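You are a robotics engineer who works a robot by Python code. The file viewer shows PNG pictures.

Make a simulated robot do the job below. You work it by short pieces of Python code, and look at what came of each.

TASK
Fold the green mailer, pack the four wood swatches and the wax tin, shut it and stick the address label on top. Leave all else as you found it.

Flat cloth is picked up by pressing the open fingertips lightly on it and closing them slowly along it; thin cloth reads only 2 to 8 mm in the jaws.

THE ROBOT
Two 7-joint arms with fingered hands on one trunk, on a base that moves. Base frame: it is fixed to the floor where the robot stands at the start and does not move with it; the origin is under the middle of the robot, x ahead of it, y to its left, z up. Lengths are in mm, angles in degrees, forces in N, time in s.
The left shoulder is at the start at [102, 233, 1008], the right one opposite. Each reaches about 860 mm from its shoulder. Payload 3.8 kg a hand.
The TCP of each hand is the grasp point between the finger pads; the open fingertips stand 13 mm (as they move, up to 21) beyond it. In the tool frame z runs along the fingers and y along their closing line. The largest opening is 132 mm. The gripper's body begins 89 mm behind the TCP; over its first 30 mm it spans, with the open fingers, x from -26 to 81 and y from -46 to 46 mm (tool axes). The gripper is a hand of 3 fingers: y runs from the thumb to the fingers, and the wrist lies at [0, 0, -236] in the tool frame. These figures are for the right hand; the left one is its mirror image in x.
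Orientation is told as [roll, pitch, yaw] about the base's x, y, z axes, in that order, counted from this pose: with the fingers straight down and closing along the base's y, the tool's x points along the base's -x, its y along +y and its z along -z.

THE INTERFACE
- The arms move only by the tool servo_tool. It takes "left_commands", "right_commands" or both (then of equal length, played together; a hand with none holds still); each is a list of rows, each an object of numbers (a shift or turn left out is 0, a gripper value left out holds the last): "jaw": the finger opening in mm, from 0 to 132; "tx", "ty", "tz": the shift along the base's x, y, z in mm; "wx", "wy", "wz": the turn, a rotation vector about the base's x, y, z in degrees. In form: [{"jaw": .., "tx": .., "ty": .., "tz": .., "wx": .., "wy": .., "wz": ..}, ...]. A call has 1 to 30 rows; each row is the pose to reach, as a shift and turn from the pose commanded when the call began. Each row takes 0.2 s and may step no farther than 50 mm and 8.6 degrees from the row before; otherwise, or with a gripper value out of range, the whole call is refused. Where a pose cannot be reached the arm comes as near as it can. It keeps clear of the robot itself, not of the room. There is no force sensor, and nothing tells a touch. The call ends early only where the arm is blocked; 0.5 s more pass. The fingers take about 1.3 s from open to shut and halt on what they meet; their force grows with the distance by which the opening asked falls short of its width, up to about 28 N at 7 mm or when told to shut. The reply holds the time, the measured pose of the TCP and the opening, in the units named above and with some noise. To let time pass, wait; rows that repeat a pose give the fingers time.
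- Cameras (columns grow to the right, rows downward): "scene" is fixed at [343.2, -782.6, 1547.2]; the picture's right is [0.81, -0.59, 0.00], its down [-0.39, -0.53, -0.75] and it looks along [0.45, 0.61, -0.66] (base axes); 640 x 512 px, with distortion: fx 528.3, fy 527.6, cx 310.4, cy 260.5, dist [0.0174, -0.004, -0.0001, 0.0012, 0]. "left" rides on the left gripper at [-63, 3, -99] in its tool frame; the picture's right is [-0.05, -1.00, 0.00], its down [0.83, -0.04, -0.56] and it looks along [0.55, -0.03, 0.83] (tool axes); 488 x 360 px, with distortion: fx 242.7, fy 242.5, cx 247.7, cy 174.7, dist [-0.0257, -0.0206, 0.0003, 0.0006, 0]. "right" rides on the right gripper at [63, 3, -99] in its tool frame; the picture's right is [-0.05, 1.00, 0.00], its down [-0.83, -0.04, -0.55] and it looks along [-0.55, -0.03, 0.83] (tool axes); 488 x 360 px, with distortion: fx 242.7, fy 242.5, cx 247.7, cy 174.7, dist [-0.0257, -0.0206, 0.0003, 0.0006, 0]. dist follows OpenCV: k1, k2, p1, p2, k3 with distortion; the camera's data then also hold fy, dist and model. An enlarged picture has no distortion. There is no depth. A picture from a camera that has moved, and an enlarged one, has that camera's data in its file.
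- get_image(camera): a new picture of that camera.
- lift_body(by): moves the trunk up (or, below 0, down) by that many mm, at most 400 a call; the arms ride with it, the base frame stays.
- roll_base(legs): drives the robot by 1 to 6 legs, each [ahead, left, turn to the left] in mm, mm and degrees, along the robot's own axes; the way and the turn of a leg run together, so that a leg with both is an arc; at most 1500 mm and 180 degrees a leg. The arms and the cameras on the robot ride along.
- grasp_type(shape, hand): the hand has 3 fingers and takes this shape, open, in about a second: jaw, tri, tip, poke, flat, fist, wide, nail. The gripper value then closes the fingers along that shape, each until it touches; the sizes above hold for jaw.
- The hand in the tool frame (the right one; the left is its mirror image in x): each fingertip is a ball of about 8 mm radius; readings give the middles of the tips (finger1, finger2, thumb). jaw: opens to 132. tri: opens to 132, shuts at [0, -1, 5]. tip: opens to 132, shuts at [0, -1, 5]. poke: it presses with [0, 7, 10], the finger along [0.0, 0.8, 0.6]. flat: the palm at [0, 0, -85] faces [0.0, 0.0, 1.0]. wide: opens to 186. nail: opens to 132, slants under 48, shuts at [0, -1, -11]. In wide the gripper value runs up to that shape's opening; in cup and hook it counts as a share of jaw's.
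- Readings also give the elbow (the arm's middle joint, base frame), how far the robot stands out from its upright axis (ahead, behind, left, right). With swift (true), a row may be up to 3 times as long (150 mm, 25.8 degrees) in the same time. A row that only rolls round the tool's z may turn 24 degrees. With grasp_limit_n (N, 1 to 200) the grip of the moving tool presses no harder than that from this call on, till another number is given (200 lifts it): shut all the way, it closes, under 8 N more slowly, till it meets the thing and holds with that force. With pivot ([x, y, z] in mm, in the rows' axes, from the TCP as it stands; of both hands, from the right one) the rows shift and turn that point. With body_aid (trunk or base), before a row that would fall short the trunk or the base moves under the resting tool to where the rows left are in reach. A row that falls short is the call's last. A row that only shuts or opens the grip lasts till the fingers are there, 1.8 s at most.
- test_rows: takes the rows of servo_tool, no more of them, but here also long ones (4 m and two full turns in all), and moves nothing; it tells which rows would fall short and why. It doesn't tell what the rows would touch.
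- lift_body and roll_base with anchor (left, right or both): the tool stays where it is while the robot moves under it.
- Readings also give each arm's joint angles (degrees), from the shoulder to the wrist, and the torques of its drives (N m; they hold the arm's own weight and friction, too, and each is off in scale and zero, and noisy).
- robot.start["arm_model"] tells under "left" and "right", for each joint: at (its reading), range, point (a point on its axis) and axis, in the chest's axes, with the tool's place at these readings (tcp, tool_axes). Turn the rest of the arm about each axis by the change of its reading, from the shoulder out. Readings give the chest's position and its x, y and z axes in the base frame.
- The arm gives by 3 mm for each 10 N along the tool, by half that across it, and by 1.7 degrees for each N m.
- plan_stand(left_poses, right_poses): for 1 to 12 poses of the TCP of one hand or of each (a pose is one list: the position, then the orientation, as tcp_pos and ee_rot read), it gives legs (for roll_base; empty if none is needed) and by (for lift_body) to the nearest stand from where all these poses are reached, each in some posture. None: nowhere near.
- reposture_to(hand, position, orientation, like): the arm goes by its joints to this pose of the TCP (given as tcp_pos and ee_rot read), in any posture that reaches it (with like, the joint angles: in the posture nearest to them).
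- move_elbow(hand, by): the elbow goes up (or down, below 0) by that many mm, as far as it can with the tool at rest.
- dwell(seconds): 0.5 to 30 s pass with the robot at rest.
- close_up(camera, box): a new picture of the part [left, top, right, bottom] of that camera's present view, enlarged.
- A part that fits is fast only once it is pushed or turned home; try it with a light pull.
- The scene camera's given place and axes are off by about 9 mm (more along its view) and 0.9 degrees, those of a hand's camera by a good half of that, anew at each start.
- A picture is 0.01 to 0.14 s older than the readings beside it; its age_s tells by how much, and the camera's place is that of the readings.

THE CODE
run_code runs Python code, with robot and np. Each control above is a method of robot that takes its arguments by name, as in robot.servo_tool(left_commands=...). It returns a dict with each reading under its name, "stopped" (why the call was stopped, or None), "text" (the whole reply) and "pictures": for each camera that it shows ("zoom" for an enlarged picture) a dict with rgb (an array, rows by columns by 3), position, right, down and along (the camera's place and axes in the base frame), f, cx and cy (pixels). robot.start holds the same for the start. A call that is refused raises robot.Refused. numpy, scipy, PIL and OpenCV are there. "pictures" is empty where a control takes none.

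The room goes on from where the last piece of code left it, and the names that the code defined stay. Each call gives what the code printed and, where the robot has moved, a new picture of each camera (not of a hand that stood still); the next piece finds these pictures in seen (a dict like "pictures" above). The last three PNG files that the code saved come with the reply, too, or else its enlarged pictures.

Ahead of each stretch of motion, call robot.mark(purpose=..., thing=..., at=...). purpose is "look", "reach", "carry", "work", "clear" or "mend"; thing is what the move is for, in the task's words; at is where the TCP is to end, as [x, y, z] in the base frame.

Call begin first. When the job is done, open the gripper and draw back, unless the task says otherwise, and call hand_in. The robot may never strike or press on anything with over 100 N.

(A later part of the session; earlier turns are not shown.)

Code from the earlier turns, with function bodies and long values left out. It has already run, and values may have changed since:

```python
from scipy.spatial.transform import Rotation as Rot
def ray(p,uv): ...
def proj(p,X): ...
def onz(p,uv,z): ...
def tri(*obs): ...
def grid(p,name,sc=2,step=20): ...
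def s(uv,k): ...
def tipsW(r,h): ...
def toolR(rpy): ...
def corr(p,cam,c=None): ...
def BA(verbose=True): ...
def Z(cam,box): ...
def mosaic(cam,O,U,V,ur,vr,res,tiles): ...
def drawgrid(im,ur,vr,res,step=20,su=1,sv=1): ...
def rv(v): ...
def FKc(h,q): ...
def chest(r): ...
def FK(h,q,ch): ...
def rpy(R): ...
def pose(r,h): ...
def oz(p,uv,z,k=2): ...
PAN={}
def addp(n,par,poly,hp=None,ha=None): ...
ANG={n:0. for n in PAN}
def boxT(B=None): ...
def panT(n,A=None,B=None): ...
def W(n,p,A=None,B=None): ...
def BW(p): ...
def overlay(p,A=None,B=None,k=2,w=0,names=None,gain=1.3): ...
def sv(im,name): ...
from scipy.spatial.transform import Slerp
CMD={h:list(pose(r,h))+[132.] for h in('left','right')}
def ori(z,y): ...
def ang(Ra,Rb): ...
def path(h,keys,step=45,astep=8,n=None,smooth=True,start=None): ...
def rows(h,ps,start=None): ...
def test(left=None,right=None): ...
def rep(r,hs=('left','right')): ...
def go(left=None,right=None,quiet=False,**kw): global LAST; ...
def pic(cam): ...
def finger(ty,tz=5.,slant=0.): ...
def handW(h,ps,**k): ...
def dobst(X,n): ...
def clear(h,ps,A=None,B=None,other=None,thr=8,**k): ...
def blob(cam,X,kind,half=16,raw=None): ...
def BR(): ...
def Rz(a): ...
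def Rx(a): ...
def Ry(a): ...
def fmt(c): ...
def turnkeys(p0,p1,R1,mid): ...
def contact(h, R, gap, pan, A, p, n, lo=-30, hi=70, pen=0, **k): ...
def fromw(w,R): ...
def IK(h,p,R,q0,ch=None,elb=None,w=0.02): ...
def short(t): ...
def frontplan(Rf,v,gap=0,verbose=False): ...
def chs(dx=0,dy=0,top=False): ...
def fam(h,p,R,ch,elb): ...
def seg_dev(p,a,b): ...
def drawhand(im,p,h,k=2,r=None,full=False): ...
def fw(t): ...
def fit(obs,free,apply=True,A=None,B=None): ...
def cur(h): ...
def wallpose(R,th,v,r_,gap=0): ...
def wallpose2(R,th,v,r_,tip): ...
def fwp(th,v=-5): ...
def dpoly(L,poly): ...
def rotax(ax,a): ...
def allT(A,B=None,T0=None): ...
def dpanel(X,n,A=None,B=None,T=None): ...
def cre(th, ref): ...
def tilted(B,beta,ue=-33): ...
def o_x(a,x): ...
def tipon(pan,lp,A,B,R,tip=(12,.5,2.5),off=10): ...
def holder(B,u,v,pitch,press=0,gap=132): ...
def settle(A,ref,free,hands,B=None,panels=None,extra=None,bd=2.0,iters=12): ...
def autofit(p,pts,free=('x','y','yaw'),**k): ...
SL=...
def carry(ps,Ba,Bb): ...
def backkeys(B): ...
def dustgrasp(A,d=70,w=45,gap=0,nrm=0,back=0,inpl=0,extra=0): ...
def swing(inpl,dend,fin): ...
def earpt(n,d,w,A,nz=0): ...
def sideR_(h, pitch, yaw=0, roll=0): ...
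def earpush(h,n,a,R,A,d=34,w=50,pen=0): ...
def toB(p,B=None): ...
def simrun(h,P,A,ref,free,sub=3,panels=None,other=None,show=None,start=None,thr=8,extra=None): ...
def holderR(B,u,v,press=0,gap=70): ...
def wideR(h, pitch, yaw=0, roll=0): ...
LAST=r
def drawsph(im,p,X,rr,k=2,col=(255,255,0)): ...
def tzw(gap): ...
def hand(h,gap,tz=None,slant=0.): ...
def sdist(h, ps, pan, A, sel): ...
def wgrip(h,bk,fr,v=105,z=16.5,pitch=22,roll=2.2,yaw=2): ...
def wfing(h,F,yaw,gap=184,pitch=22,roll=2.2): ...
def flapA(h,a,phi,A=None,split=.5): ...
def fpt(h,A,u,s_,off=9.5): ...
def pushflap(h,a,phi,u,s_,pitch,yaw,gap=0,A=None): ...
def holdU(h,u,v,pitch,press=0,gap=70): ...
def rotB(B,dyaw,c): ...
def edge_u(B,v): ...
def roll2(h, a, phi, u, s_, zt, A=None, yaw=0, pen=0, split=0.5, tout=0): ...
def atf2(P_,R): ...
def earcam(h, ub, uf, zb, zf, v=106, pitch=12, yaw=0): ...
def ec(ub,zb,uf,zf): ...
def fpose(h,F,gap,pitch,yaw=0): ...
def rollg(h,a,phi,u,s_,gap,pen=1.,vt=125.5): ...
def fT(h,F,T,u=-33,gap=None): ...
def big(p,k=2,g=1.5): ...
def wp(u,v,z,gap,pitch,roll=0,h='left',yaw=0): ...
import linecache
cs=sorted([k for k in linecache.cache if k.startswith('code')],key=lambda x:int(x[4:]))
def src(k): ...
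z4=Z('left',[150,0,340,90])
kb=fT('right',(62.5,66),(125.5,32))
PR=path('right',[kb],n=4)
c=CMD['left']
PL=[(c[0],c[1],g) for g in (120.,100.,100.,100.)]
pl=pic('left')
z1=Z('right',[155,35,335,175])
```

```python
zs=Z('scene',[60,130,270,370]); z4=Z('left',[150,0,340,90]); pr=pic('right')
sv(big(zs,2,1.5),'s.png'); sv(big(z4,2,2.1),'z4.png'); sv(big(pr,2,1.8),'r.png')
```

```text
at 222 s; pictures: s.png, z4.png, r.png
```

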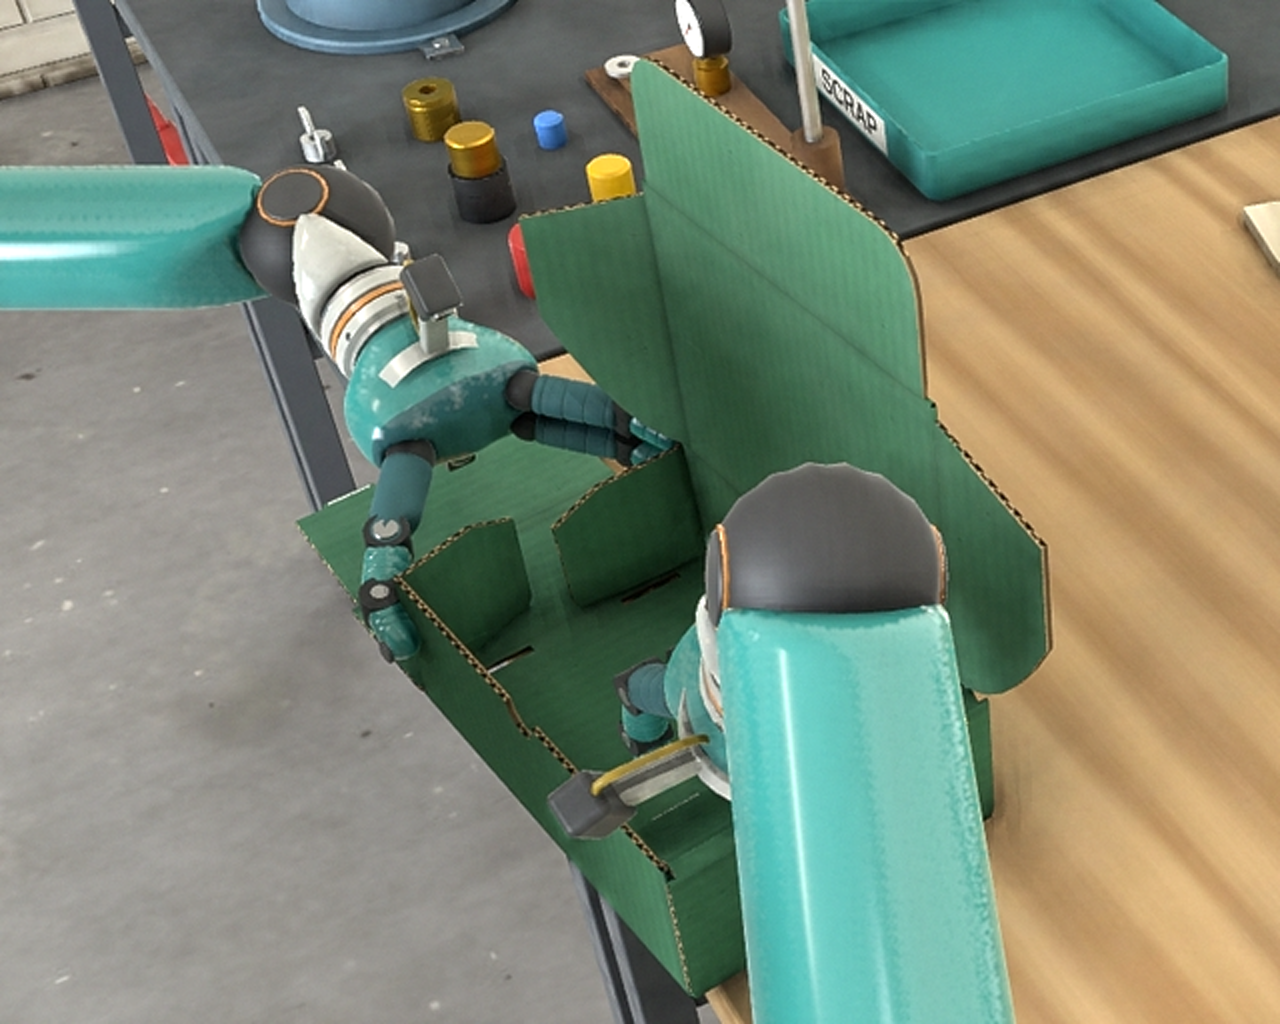

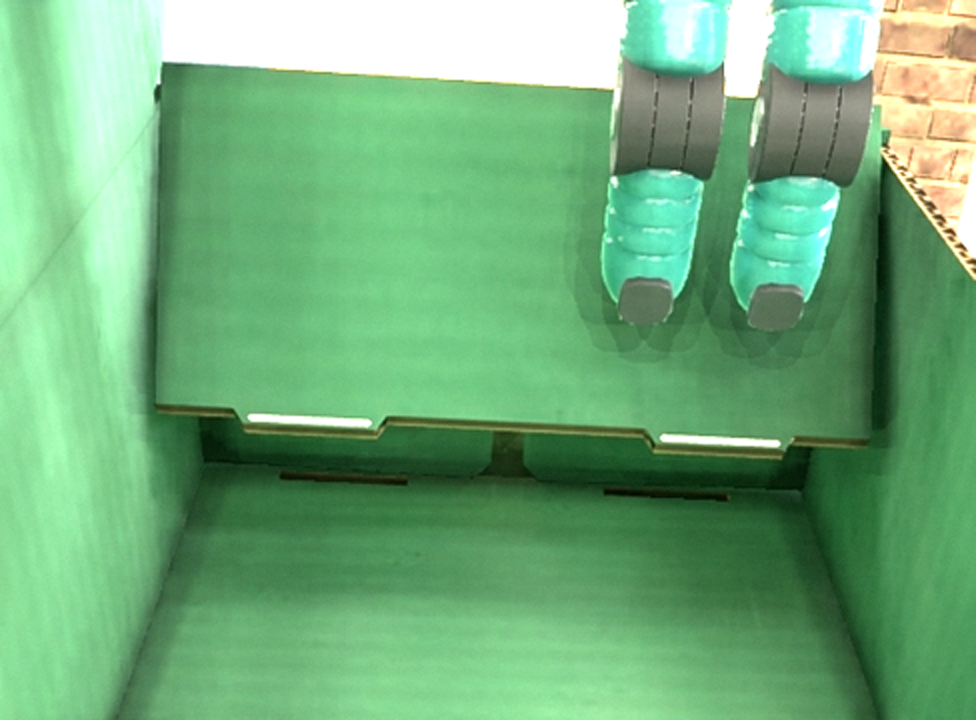

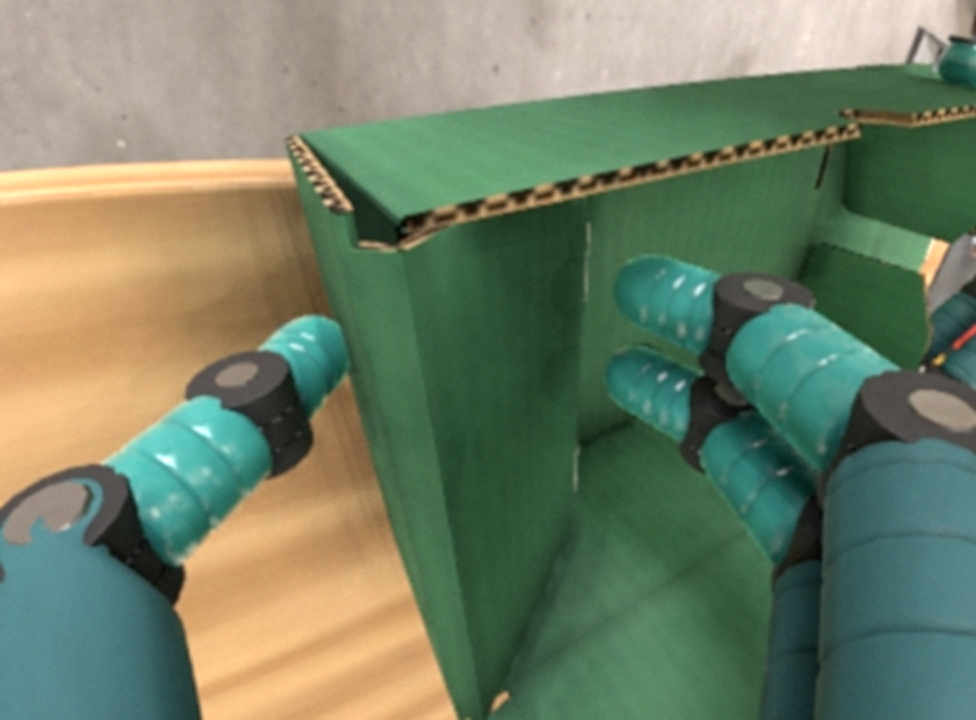

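```python
obs=[('front',[-148,112.3,0],zs,s((401,578),2)),('front',[-148,-112.3,0],zs,s((669,872),2)),('innerL',[-69,266.3,0],zs,s((297,521),2)),
('sideR',[-76,-115.5,0],zs,s((690,993),2)),('sideR',[76,-115.5,0],zs,s((992,816),2)),('lid',[293.5,-104.5,0],zs,s((934,405),2)),('lid',[293.5,104.5,0],zs,s((645,180),2)),('back',[148,112.3,0],zs,s((680,444),2)),
('dustL',[264,168,0],zs,s((521,218),2)),('dustR',[264,-168,0],zs,s((1044,543),2)),('earBL',[130,182,0],zs,s((555,528),2)),('earFL',[-130,182,0],zs,s((513,520),2)),
('sideR',[-76,-115.5,0],pr,s((293,139),2)),('front',[-148,-112.3,0],pr,s((404,226),2)),('front',[-138,0,0],pr,s((845,113),2)),('sideR',[-76,-188.5,0],pr,s((341,207),2)),
('innerR',[69,-266.3,0],z4,s((157,409),2)),('innerR',[-69,-266.3,0],z4,s((869,442),2)),('innerR',[72,-195,-1.5],z4,s((162,63),2)),('base',[73,-110.8,1.5],z4,s((203,463),2)),('base',[-73,-110.8,1.5],z4,s((803,490),2))]
ANG.update(stripR=45,innerR=85,front=90,back=90)
fit(obs,['x','y','yaw','front','back','lid','earFL','earBL','dustL','dustR','innerR','sideR'])
RB=boxT()[0]
KR=[fT('right',(64,56),(125.5,30)),fT('right',(70,43),(125.5,27)),fT('right',(82,29),(125.3,24)),fT('right',(93,23),(125,22)),fT('right',(99.5,22),(125,22),gap=6)]
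PR=path('right',KR,n=10)
print(short(test(None,PR)))
robot.mark(purpose='work',thing='green mailer: press the right inner wall out against the ears',at=list(map(float,PR[-1][0])))
r=go(None,PR)
print('R',[toB(t) for t in tipsW(LAST,'right')])
z4=Z('left',[150,0,340,90]); z1=Z('right',[155,55,295,175]); sv(big(z4,2,2.1),'z4.png'); sv(big(z1,2,1.9),'z1.png')
```

```text
{'x': 566.4, 'y': -85.0, 'yaw': 4.8, 'front': 92.4, 'back': 92.1, 'lid': -3.4, 'earFL': 68.9, 'earBL': 84.3, 'dustL': 35.4, 'dustR': -2.5, 'innerR': 82.2, 'sideR': 86.1} res mm [2.  1.8 2.4 3.1 0.7 1.4 0.6 1.8 0.1 2.5 1.4 0.  2.1 0.1 3.9 0.7 1.4 0.6 1.4 1.6 2.6]
every row is in reach
NOTE ["right joints allow a turn about the tool's z of: [190.0, -150.0]"]
right tcp [ 542.6 -199.   831.7] err [-0.4  0.6  3.8] aerr [ 0.3 -0.3 -0. ] gap 19.0 tips [[12.1, 10.9, 1.8], [-11.0, 9.6, 2.0], [0.0, -13.3, 1.3]] 
    q [83.1, 50.5, -53.4, 116.4, 77.6, -101.0, -15.4] tau [11.54, 5.49, 3.95, 0.42, -0.29, -0.72, -0.02] elbow [461.9, -477.9, 1015.4]
t 224.9 stopped None chest [144.1, -88.9, 1100.2]
R [array([ -45.4, -100.7,   29. ]), array([ -22.3, -102. ,   28.9]), array([ -33.4, -124.9,   29.4])]
at 225 s; pictures: scene, right, left, z4.png, z1.png
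```

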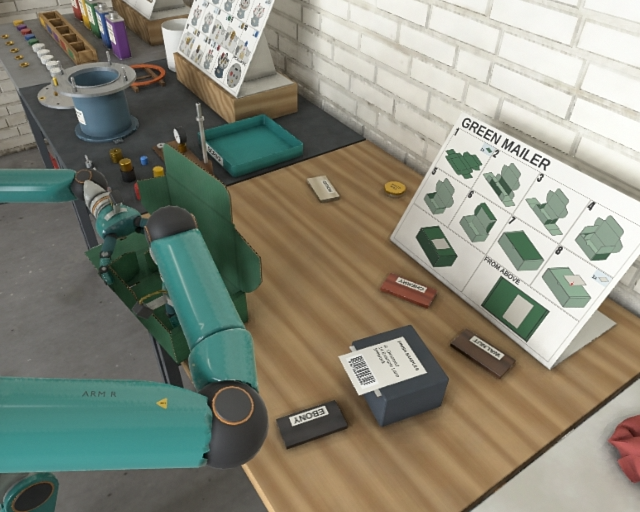

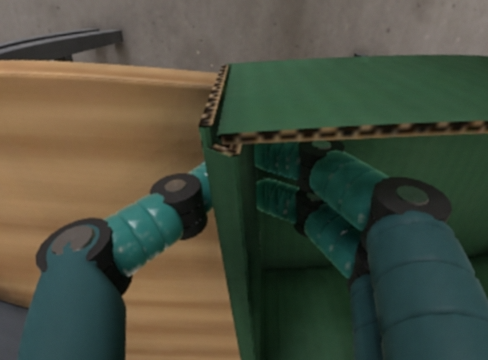

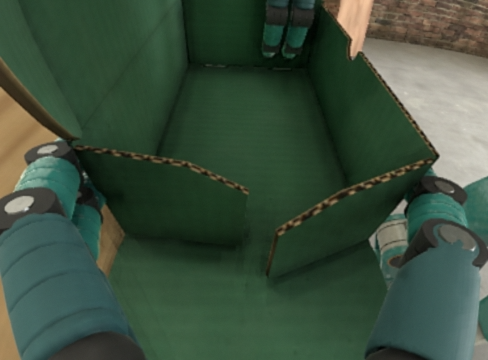

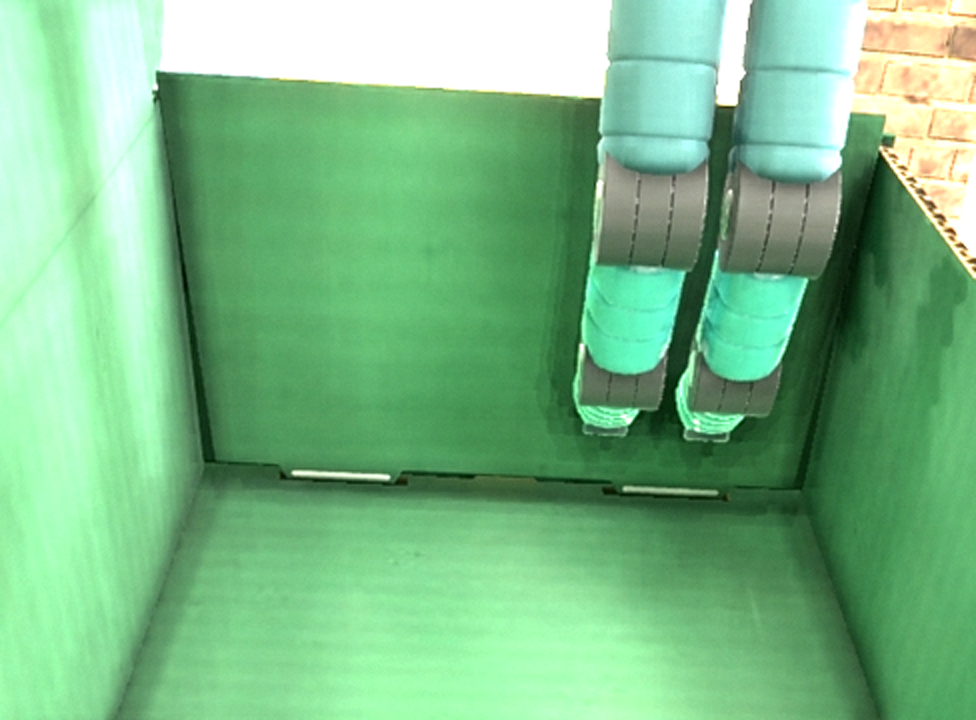

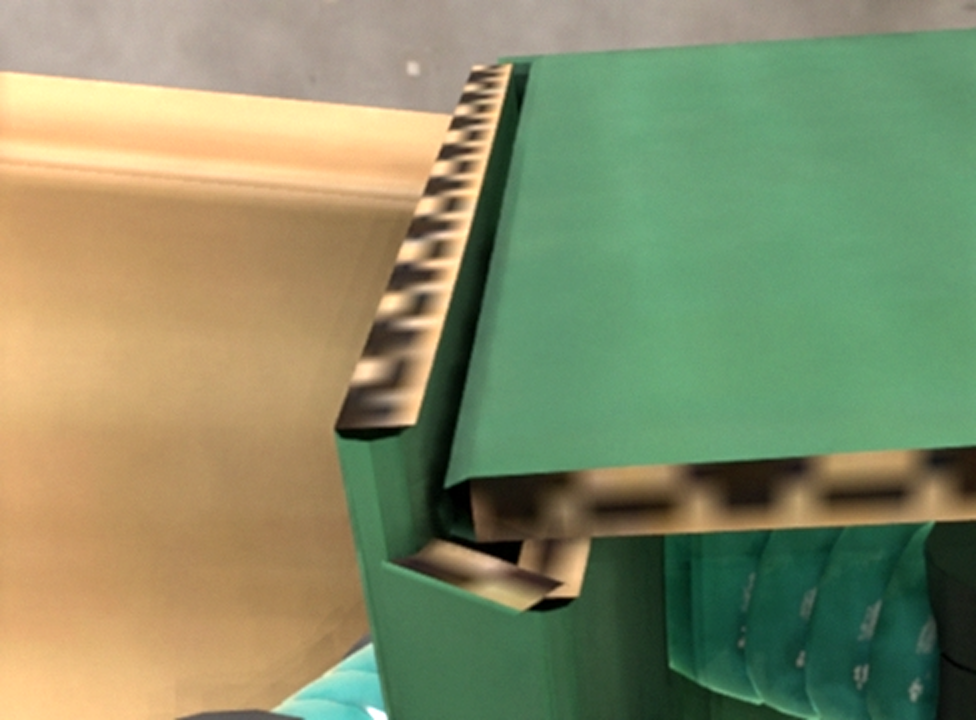

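```python
c=CMD['right']
PR=[(c[0]+[0,0,-d],c[1],0.) for d in (1,5,9)]
robot.mark(purpose='work',thing='green mailer: press the right inner wall down so its tabs drop in',at=list(map(float,PR[-1][0])))
r=go(None,PR)
print('R',[toB(t) for t in tipsW(LAST,'right')])
z4=Z('left',[175,45,320,90]); z1=Z('right',[155,55,295,175]); sv(big(z4,2,2.1),'z4.png'); sv(big(z1,2,1.9),'z1.png')
```

```text
NOTE ["right joints allow a turn about the tool's z of: [190.0, -150.0]"]
right tcp [ 542.4 -198.3  829.5] err [-0.6  1.3 10.6] aerr [ 0.3 -0.6  0.1] gap 19.5 tips [[12.1, 10.9, 1.8], [-11.0, 9.6, 2.0], [-0.9, -11.7, 0.7]] 
    q [82.8, 50.5, -53.5, 116.4, 77.1, -100.8, -15.6] tau [5.17, 4.96, -0.36, -0.6, -0.47, -0.09, -0.06] elbow [461.9, -482.7, 1015.0]
t 225.7 stopped None chest [143.3, -89.4, 1100.2]
R [array([ -45.6, -100. ,   26.7]), array([ -22.5, -101.3,   26.8]), array([ -32.6, -122.6,   27.8])]
at 226 s; pictures: scene, z4.png, z1.png
```

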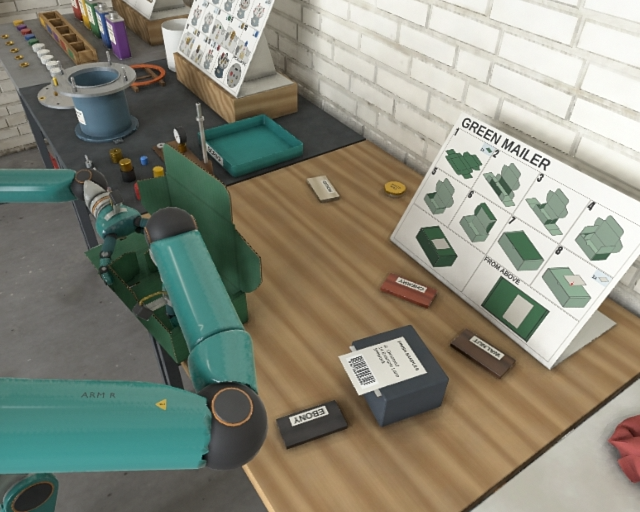

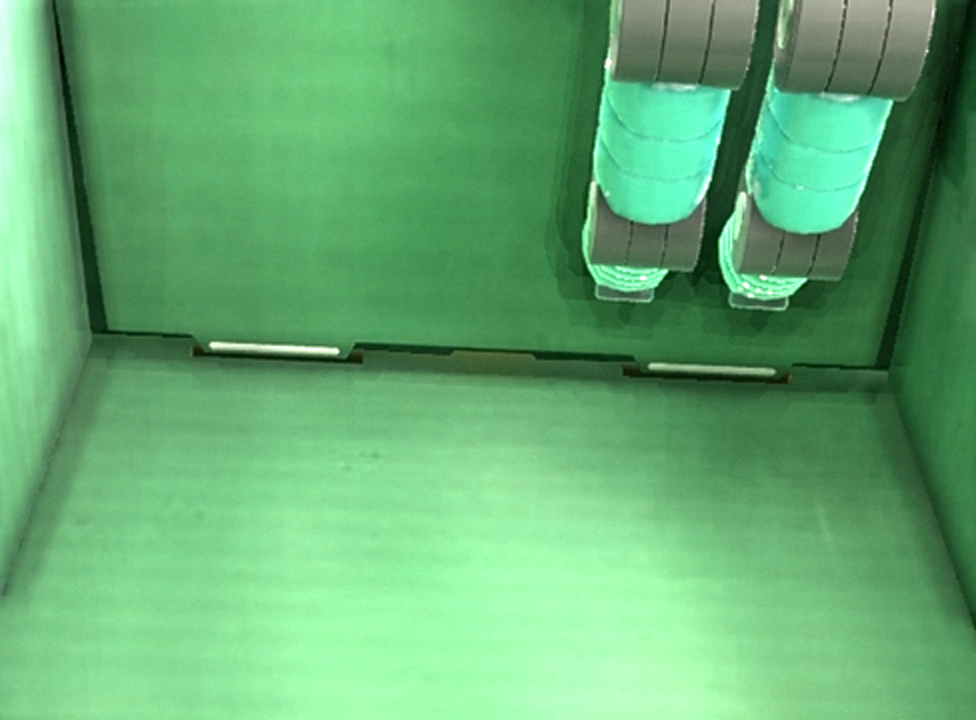

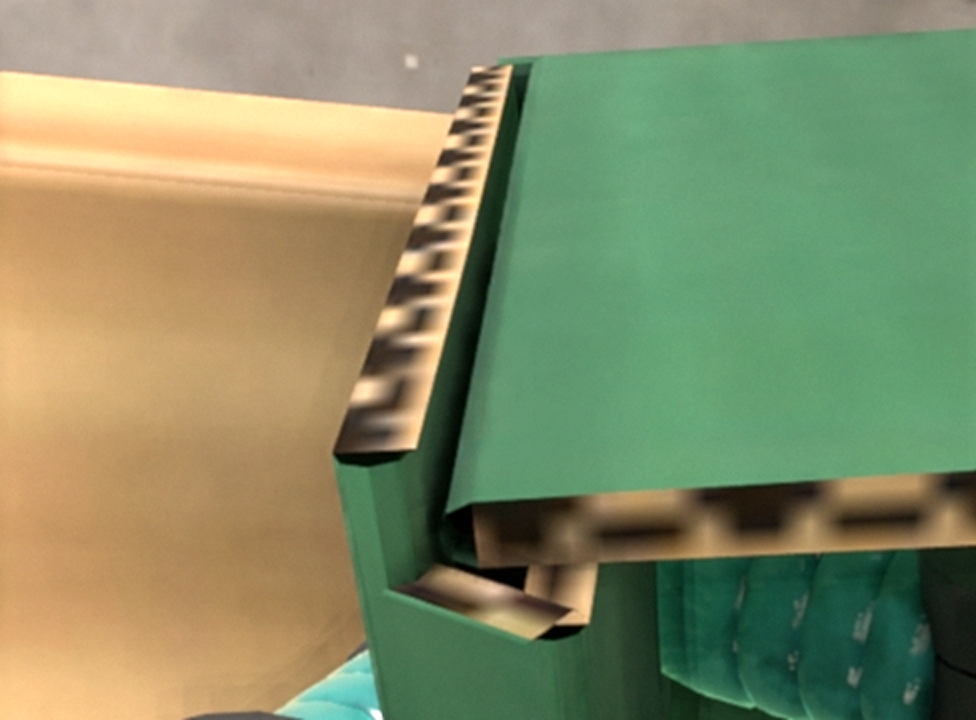

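```python
z5=Z('left',[195,52,250,82]); sv(big(z5,2,2.6),'z5.png')
z6=Z('left',[255,55,310,85]); sv(big(z6,2,2.6),'z6.png')
print(z5['f'],toB(z5['position']))
def rect(p,cs,res=20):
    pass
for nm_,pt in [('slot',[40,-108.8,1.5]),('s+2',[40,-106.8,1.5]),('s-2',[40,-110.8,1.5]),('up3',[40,-108.8,4.5])]:
    print(nm_,(proj(z5,BW(pt)[None])[0]+.5)*2-.5)
print(SL)
```

```text
2132.9 [  7.3 180.4 139.3]
slot [328.1 349.5]
s+2 [325.5 363.3]
s-2 [330.6 335.9]
up3 [325.7 305.6]
{'Rn': ('base', (-39.5, -108.8, 1.5)), 'Rf': ('base', (39.5, -108.8, 1.5)), 'Ln': ('base', (-39.5, 108.8, 1.5)), 'Lf': ('base', (39.5, 108.8, 1.5)), 'bRn': ('innerR', (-39.5, -267.8, 2)), 'bRf': ('innerR', (39.5, -267.8, 2)), 'bLn': ('innerL', (-39.5, 267.8, 2)), 'bLf': ('innerL', (39.5, 267.8, 2))}
at 226 s; pictures: z5.png, z6.png
```

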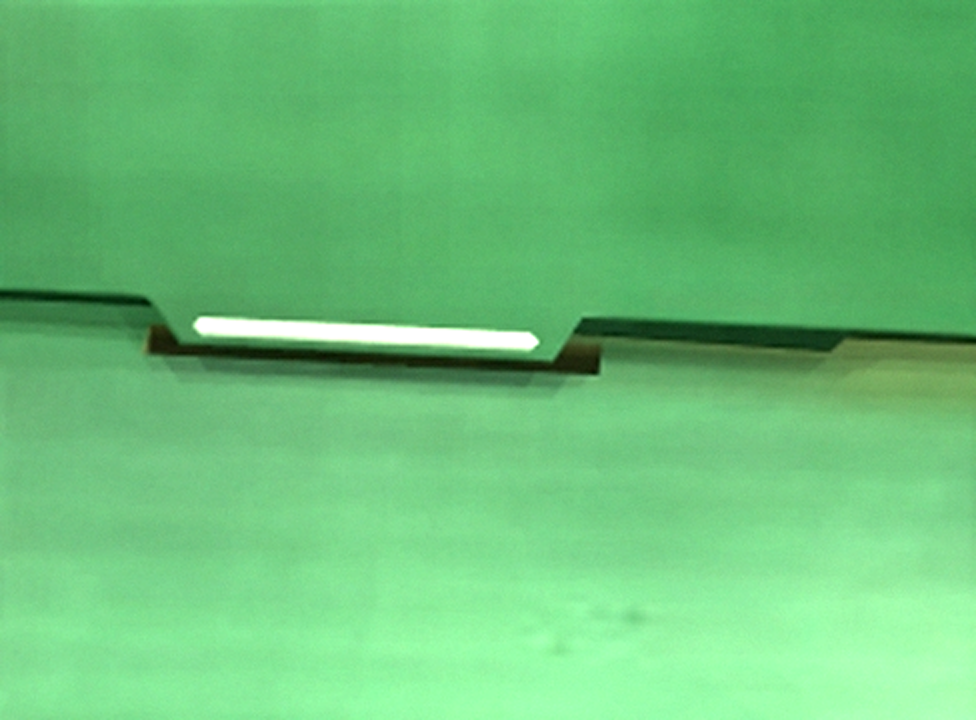

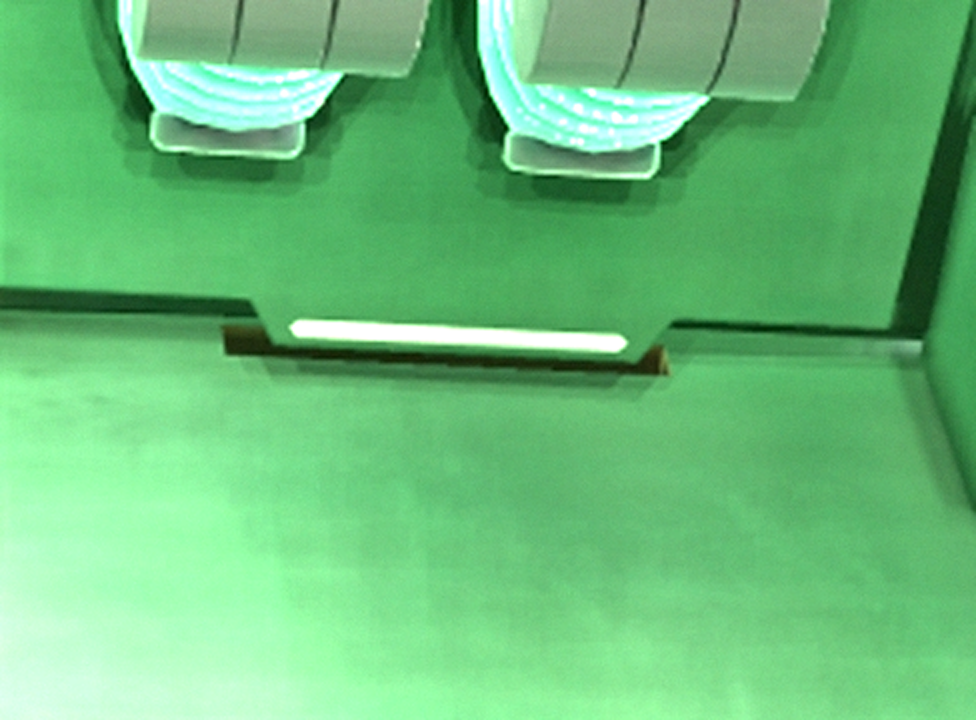

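```python
ANG.update(front=90.5,back=90.5,lid=-1.8,sideR=90,stripR=62,innerR=118)
HR=cur('right'); HR=(HR[0],HR[1],6.)
def toppose(h,u,v,z,pitch,yaw,roll,R=None):
    R=sideR_(h,pitch,yaw,roll) if R is None else R
    return (BW([u,v,z])-R[:,2]*2.5,R,0.)
def mind(h,ps,other,skip=('stripR','innerR','sideR','earBR','earFR'),A=None):
    X,rr,nm=handW(h,ps); out={}
    for n in PAN:
        if n in skip: continue
        out[n]=float((dpanel(X,n,A,None)-rr).min())
    if other is not None:
        Y,r2,n2=handW('left' if h=='right' else 'right',other); out['other']=float((np.linalg.norm(X[:,None]-Y[None],axis=2)-rr[:,None]-r2[None]).min())
    k=min(out,key=out.get); return out[k],k,out.get('other')
res=[]
for u in (20,28,36,44):
  for pitch in (40,50,60):
    for yaw in (0,10,20,30):
      for roll in (-30,-15,0,15,30):
        ps=toppose('left',u,-110,85.5,pitch,yaw,roll); m=mind('left',ps,HR); res.append((m[0],u,pitch,yaw,roll,m[1],m[2]))
for pitch in (40,50,60):
    for x in sorted([x for x in res if x[2]==pitch],reverse=True)[:5]: print(np.round(x[0],1),x[1:])
```

```text
4.2 (36, 40, 10, 0, 'other', 4.1693912230473344)
2.5 (20, 40, 0, 30, 'other', 2.5097237184892975)
2.2 (28, 40, 0, 15, 'lid', 5.383646139346602)
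1.8 (44, 40, 10, 0, 'lid', 8.445907928255764)
1.8 (28, 40, 0, 30, 'other', 1.7653308662967646)
-0.6 (44, 50, 10, -15, 'lid', 4.848547925359817)
-1.2 (28, 50, 0, 0, 'other', -1.163861572370763)
-1.5 (44, 50, 10, -30, 'lid', -0.363097711233511)
-2.7 (36, 50, 10, -15, 'other', -2.6920106266583588)
-2.8 (28, 50, 0, 15, 'other', -2.8463011514034946)
-4.1 (44, 60, 10, -30, 'lid', -1.7480419546295316)
-5.2 (44, 60, 20, -30, 'other', -5.228516339967779)
-5.4 (36, 60, 0, -15, 'lid', -0.8810015304182883)
-5.6 (44, 60, 10, -15, 'other', -5.612396059419698)
-5.8 (36, 60, 0, 0, 'other', -5.753612482571146)
at 226 s; pictures: none, as the robot has not moved
```

```python
def pinchpose(h,u,z,pitch,gap=6.,v=112.3,roll=0):
    sg=1 if h=='left' else -1; R=sideR_(h,pitch,0); R=rv(RB[:,1]*roll)@R
    return (BW([u,sg*v,z])-R[:,2]*2,R,gap)
for rp in (80,72,65):
    H=pinchpose('right',-33,27,rp,gap=12)
    print('R',rp,fmt(clear('right',H,thr=8)))
    res=[]
    for u in (12,20,28,36):
      for pitch in (35,45,55):
        for yaw in (0,8,16):
          for roll in (-15,0,15):
            ps=toppose('left',u,-110,85.5,pitch,yaw,roll); m=mind('left',ps,H); res.append((m[0],u,pitch,yaw,roll,m[1],m[2]))
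    for pitch in (35,45,55):
        for x in sorted([x for x in res if x[2]==pitch],reverse=True)[:2]: print('  ',np.round(x[0],1),x[1:])
```

```text
R 80 earFR/f1.3:-1 sideR/thtip:0 innerR/f1.3:-3
   16.4 (36, 35, 16, 15, 'lid', 16.506836714698778)
   13.8 (28, 35, 8, 15, 'other', 13.787076326069602)
   8.8 (28, 45, 8, 15, 'other', 8.834468205993893)
   7.9 (36, 45, 16, 0, 'other', 7.893826223265588)
   4.3 (36, 55, 8, 0, 'lid', 6.885456444216924)
   3.1 (28, 55, 8, 15, 'other', 3.0989610850407203)
R 72 earFR/f1.3:-4 sideR/thtip:-1 stripR/f1.5:5 innerR/f1.3:-6
   16.6 (36, 35, 16, 0, 'dustR', 19.325812942228886)
   16.4 (36, 35, 16, 15, 'lid', 21.58661108611986)
   16.3 (36, 45, 16, 0, 'lid', 18.270717218315085)
   14.3 (36, 45, 16, 15, 'lid', 22.247467904557432)
   12.8 (28, 55, 16, 15, 'other', 12.788067758855256)
   12.2 (36, 55, 16, 0, 'lid', 14.0834348304436)
R 65 earFR/f1.3:-7 sideR/f2.3:-4 stripR/f1.6:0 innerR/f1.3:-9
   16.8 (36, 35, 16, -15, 'dustR', 19.97828244002529)
   16.6 (36, 35, 16, 0, 'dustR', 21.486280633065824)
   16.6 (36, 45, 16, -15, 'dustR', 18.663680007375504)
   16.3 (36, 45, 16, 0, 'lid', 21.825347411212583)
   15.8 (28, 55, 16, 15, 'other', 15.751991863512671)
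   14.7 (28, 55, 16, 0, 'other', 14.693387594157315)
at 226 s; pictures: none, as the robot has not moved
```

```python
def mind2(h,ps,other,skip=('stripR','innerR','sideR','earBR','earFR'),A=None):
    X,rr,nm=handW(h,ps); out={}
    for n in PAN:
        if n in skip: continue
        d=dpanel(X,n,A,None)-rr; out[n+'/'+nm[d.argmin()]]=float(d.min())
    if other is not None:
        Y,r2,n2=handW('left' if h=='right' else 'right',other); d=np.linalg.norm(X[:,None]-Y[None],axis=2)-rr[:,None]-r2[None]; i,j=np.unravel_index(d.argmin(),d.shape); out['O:'+n2[j]+'/'+nm[i]]=float(d.min())
    return sorted([(round(v,1),k) for k,v in out.items()])[:3]
res=[]
for u in (24,30,36,42):
  for pitch in (25,30,35,40):
    for yaw in (4,10,16):
      for roll in (-15,0,10,20,30):
        ps=toppose('left',u,-110,85.5,pitch,yaw,roll); m=mind2('left',ps,HR); res.append((m[0][0],u,pitch,yaw,roll,m))
for pitch in (25,30,35,40):
    for x in sorted([x for x in res if x[2]==pitch],reverse=True)[:4]: print(x[1:])
```

```text
(36, 25, 10, 10, [(11.0, 'O:backbox/f1.7'), (11.1, 'lid/backbox'), (16.6, 'dustR/f2tip')])
(36, 25, 10, 20, [(10.7, 'lid/backbox'), (14.2, 'O:body/cam'), (17.1, 'dustR/f2tip')])
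(30, 25, 10, 30, [(10.6, 'O:body/cam'), (16.0, 'lid/f2.7'), (23.9, 'dustL/wrist')])
(36, 25, 10, 30, [(10.0, 'lid/f2.7'), (11.7, 'O:body/cam'), (18.0, 'dustR/f2tip')])
(36, 30, 10, 10, [(9.7, 'O:backbox/f1.7'), (10.4, 'lid/backbox'), (16.6, 'dustR/f2tip')])
(42, 30, 16, 0, [(8.2, 'O:backbox/f1.7'), (10.6, 'dustR/f2tip'), (10.7, 'lid/f2tip')])
(24, 30, 4, 30, [(8.2, 'O:backbox/f1.5'), (12.5, 'lid/backbox'), (14.3, 'dustL/wrist')])
(36, 30, 10, 20, [(8.1, 'O:body/cam'), (10.1, 'lid/backbox'), (17.1, 'dustR/f2tip')])
(36, 35, 10, 10, [(7.0, 'O:body/cam'), (9.6, 'lid/backbox'), (16.6, 'dustR/f2tip')])
(30, 35, 4, 20, [(5.9, 'lid/backbox'), (8.6, 'O:body/cam'), (15.4, 'tuck/wrist')])
(30, 35, 4, 10, [(5.4, 'O:backbox/f1.7'), (6.5, 'lid/backbox'), (15.4, 'tuck/wrist')])
(42, 35, 10, 0, [(4.8, 'lid/backbox'), (10.2, 'O:backbox/f1.7'), (10.4, 'dustR/f2tip')])
(30, 40, 4, 10, [(4.5, 'O:backbox/f1.6'), (6.2, 'lid/backbox'), (14.7, 'tuck/wrist')])
(36, 40, 10, 0, [(4.2, 'O:backbox/f1.7'), (9.8, 'lid/backbox'), (16.4, 'dustR/f2tip')])
(42, 40, 10, 0, [(3.8, 'lid/backbox'), (8.1, 'O:body/cam'), (10.4, 'dustR/f2tip')])
(42, 40, 10, -15, [(3.3, 'lid/backbox'), (4.0, 'O:backbox/f1.7'), (10.6, 'dustR/f2.1')])
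at 226 s; pictures: none, as the robot has not moved
```

```python
TP=toppose('left',36,-110.3,86,30,10,10)
Rw0=CMD['left'][1]; slp=Slerp([0,1],Rot.from_matrix([Rw0,TP[1]])); print(ang(Rw0,TP[1]))
def RS(t): return slp(t).as_matrix()
c=CMD['left']
k0=(c[0]+RB@[0,2,0],c[1],178.)
keys=[(BW([-2,140,50]),RS(0),178),(BW([-14,168,66]),RS(.06),140),(BW([-28,160,102]),RS(.2),85),(BW([-15,80,128]),RS(.5),20),(BW([18,-20,125]),RS(.85),0),(BW([33,-80,108]),RS(1),0),(TP[0]+[0,0,9],TP[1],0)]
PL=[k0]+path('left',keys,start=k0,step=40)
for k in PL: print(np.round(toB(k[0])),round(k[2]),mind2('left',k,HR,skip=())[:2])
print(short(test(PL)))
```

```text
77.78194047173
[  1. 102.  47.] 178 [(10.9, 'front/th.1'), (11.4, 'earFL/th.1')]
[ -2. 140.  50.] 178 [(30.2, 'earBL/f1tip'), (30.8, 'back/f1tip')]
[ -9. 162.  59.] 154 [(28.7, 'dustL/f1tip'), (36.1, 'earBL/f1tip')]
[-17. 168.  72.] 130 [(14.5, 'dustL/f1tip'), (37.0, 'earBL/f1tip')]
[-25. 165.  89.] 106 [(7.0, 'dustL/f1tip'), (37.8, 'earBL/f2tip')]
[-28. 159. 103.] 83 [(13.7, 'dustL/f1.2'), (38.0, 'earFL/thtip')]
[-26. 140. 115.] 62 [(9.6, 'dustL/f2.5'), (26.8, 'earFL/thtip')]
[-21. 109. 124.] 40 [(2.6, 'dustL/f2.8'), (32.4, 'earFL/thtip')]
[-15.  79. 128.] 20 [(10.1, 'dustL/f2.12'), (40.5, 'lid/f2.7')]
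[ -7.  52. 128.] 14 [(5.5, 'dustL/body'), (37.4, 'lid/f2.7')]
[  3.  25. 127.] 9 [(6.5, 'dustL/backbox'), (32.9, 'lid/f2.7')]
[ 13.  -4. 126.] 3 [(11.2, 'dustL/flange'), (27.5, 'lid/backbox')]
[ 23. -36. 122.] 0 [(11.5, 'dustL/wrist'), (20.3, 'lid/backbox')]
[ 32. -73. 111.] 0 [(14.0, 'lid/backbox'), (16.9, 'dustL/wrist')]
[  36. -108.   96.] 0 [(8.0, 'stripR/f2tip'), (8.1, 'O:backbox/f1.6')]
every row is in reach
at 226 s; pictures: scene
```

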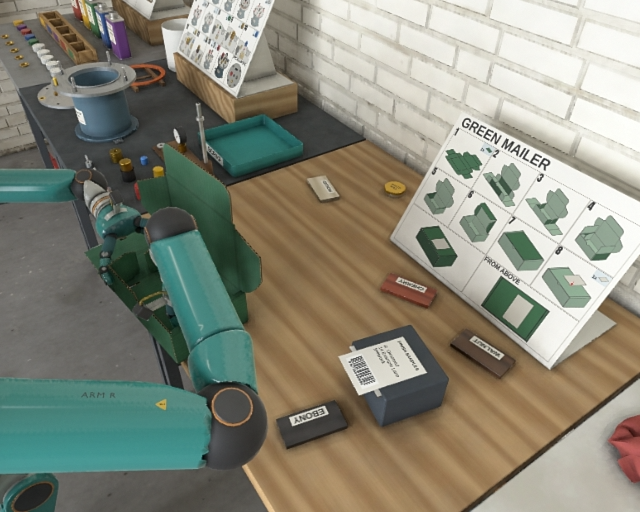

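```python
k0=(c[0],c[1],176.)
keys=[(BW([-3,140,50]),RS(0),176),(BW([-22,168,64]),RS(.06),140),(BW([-42,160,100]),RS(.22),85),(BW([-30,80,128]),RS(.55),15),(BW([8,-20,125]),RS(.88),0),(BW([31,-76,110]),RS(1),0)]
PL=[k0]+path('left',keys,start=k0,n=15)
print([ (round(mind2('left',k,HR,skip=())[0][0])) for k in PL]); print(short(test(PL)))
robot.mark(purpose='reach',thing='green mailer: top of the right side wall',at=list(map(float,TP[0])))
r=go(PL,None); rep(r,['right'])
z1=Z('right',[155,55,295,175]); sv(big(z1,2,1.9),'z1.png'); pl=pic('left'); sv(overlay(pl),'l.png'); zs=Z('scene',[60,130,270,370]); sv(overlay(zs),'s.png')
```

```text
[9, 27, 28, 20, 15, 22, 29, 20, 17, 25, 24, 22, 22, 24, 19, 16]
every row is in reach
NOTE ["left joints allow a turn about the tool's z of: [360.0, -210.0]"]
left tcp [ 604.9 -158.2  909.2] err [ 1.2 -0.1 -1.7] aerr [ 0.1 -0.  -0.2] gap 0.2 tips [[-11.9, 4.3, 5.1], [12.3, 3.5, 5.7], [-0.5, -8.7, 3.8]] 
    q [70.1, 45.2, -42.7, 113.5, 72.5, -48.0, 3.3] tau [13.22, 3.98, 6.94, 2.42, 0.15, 0.78, -0.02] elbow [430.6, 299.0, 949.9]
t 231.0 stopped None chest [143.5, -89.5, 1100.2]
right tcp [ 543.2 -198.1  829. ] err [ 0.2  1.5 10.1] aerr [ 0.2 -0.7 -0.1] gap 19.4 tips [[12.8, 9.0, 1.4], [-11.6, 8.5, 1.4], [-0.9, -11.7, 0.7]] 
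    q [82.8, 50.4, -53.7, 116.4, 76.9, -100.8, -15.5] tau [6.94, 3.72, 0.64, -0.1, -0.12, 0.43, -0.01] elbow [459.3, -485.1, 1012.5]
t 231.0 stopped None chest [143.5, -89.5, 1100.2]
at 231 s; pictures: scene, left, z1.png, l.png, s.png
```

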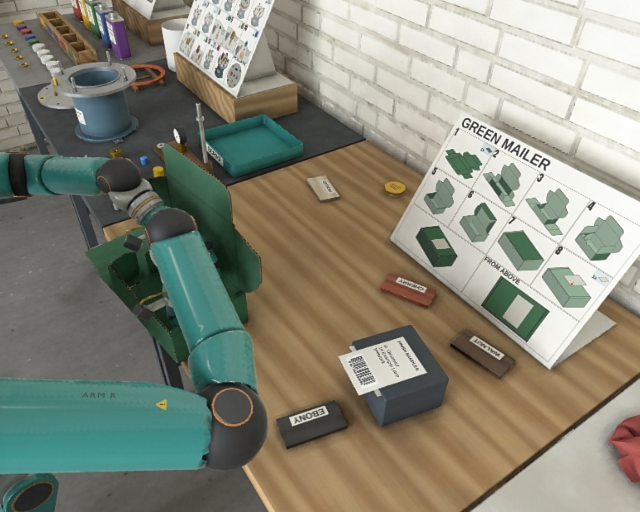

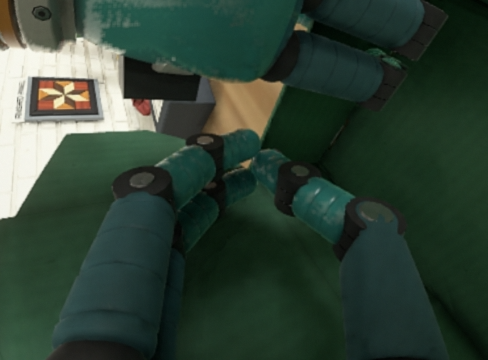

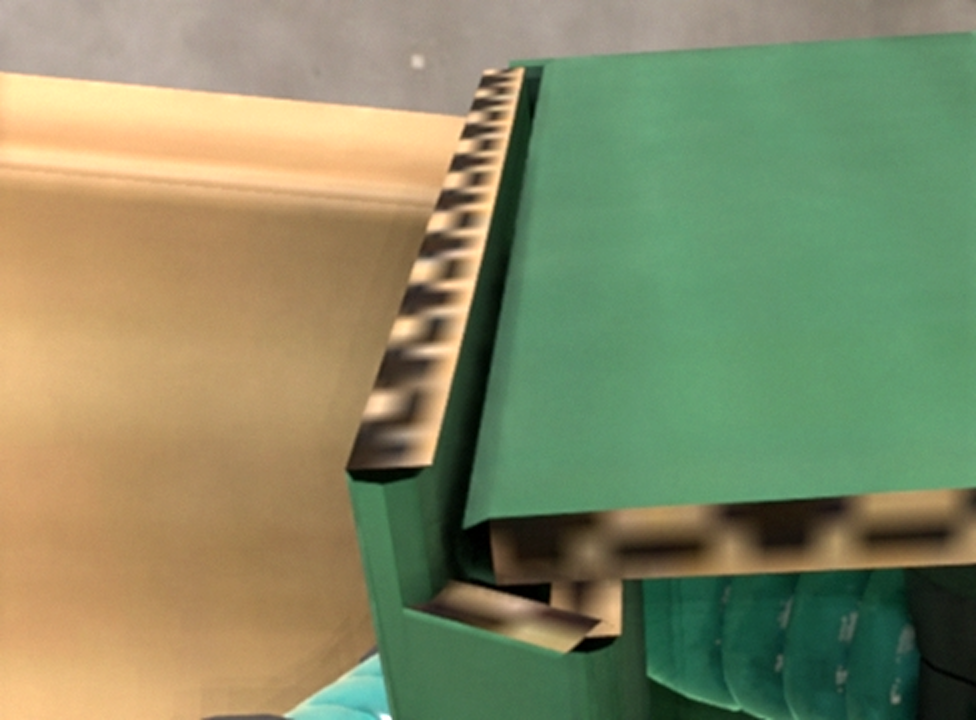

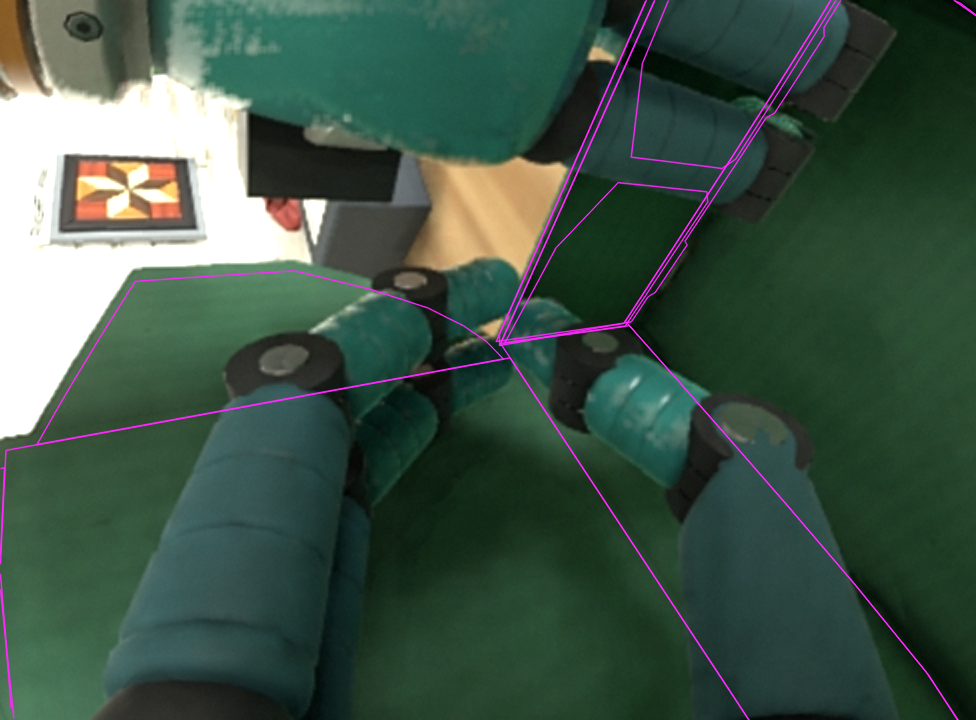

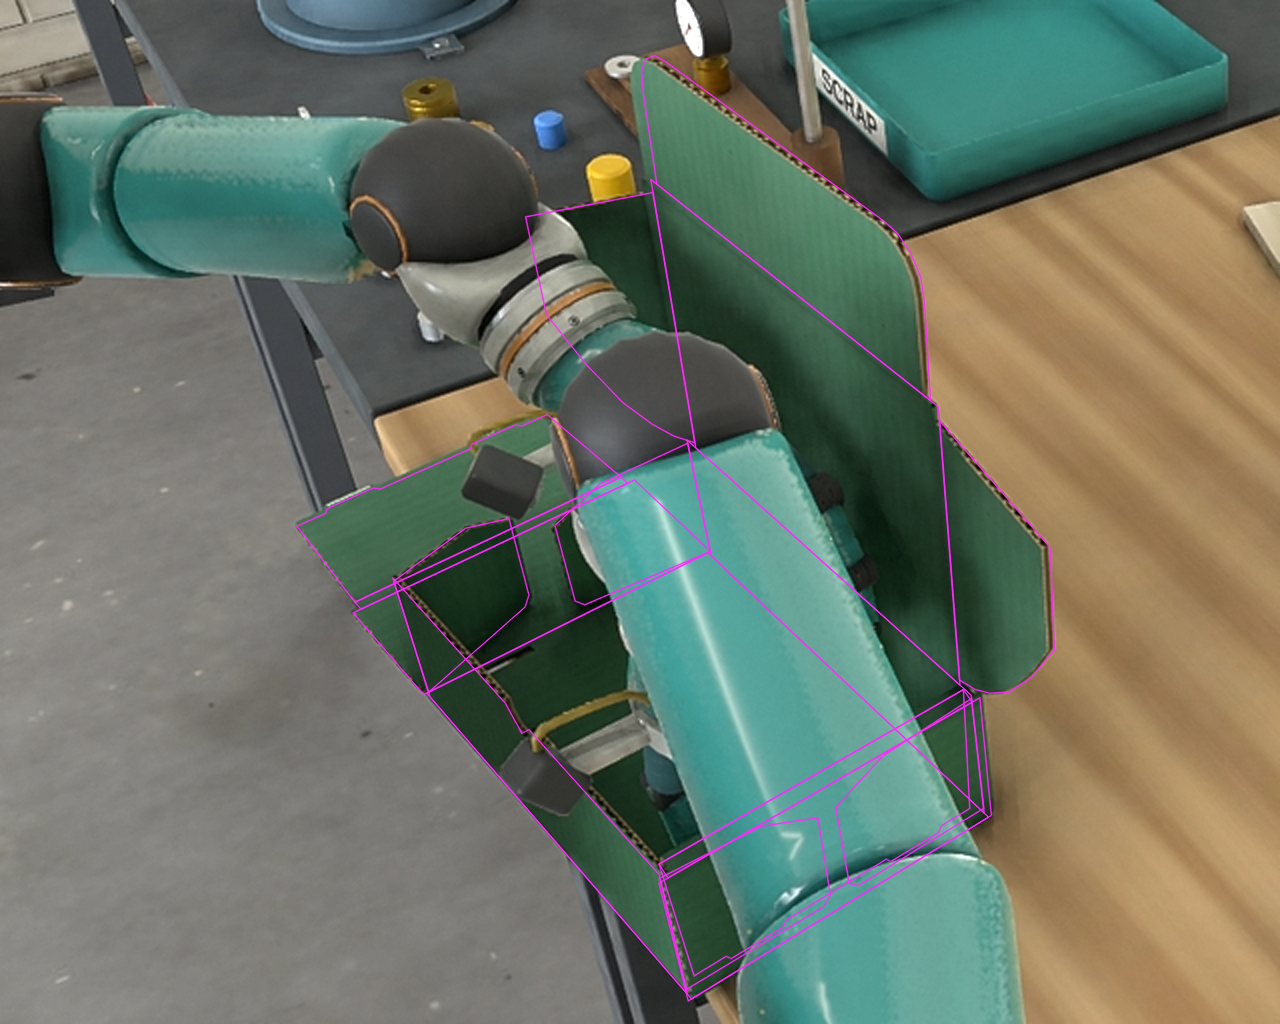

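```python
z5=Z('left',[295,95,375,175]); sv(big(z5,2,3.2),'z5.png'); sv(overlay(z5,gain=3.2,names=['base','innerR','stripR','sideR']),'z6.png')
z7=Z('left',[230,10,350,180]); sv(overlay(z7,gain=2.5,names=['innerR','stripR','sideR']),'z7.png')
```

```text
at 231 s; pictures: z5.png, z6.png, z7.png
```

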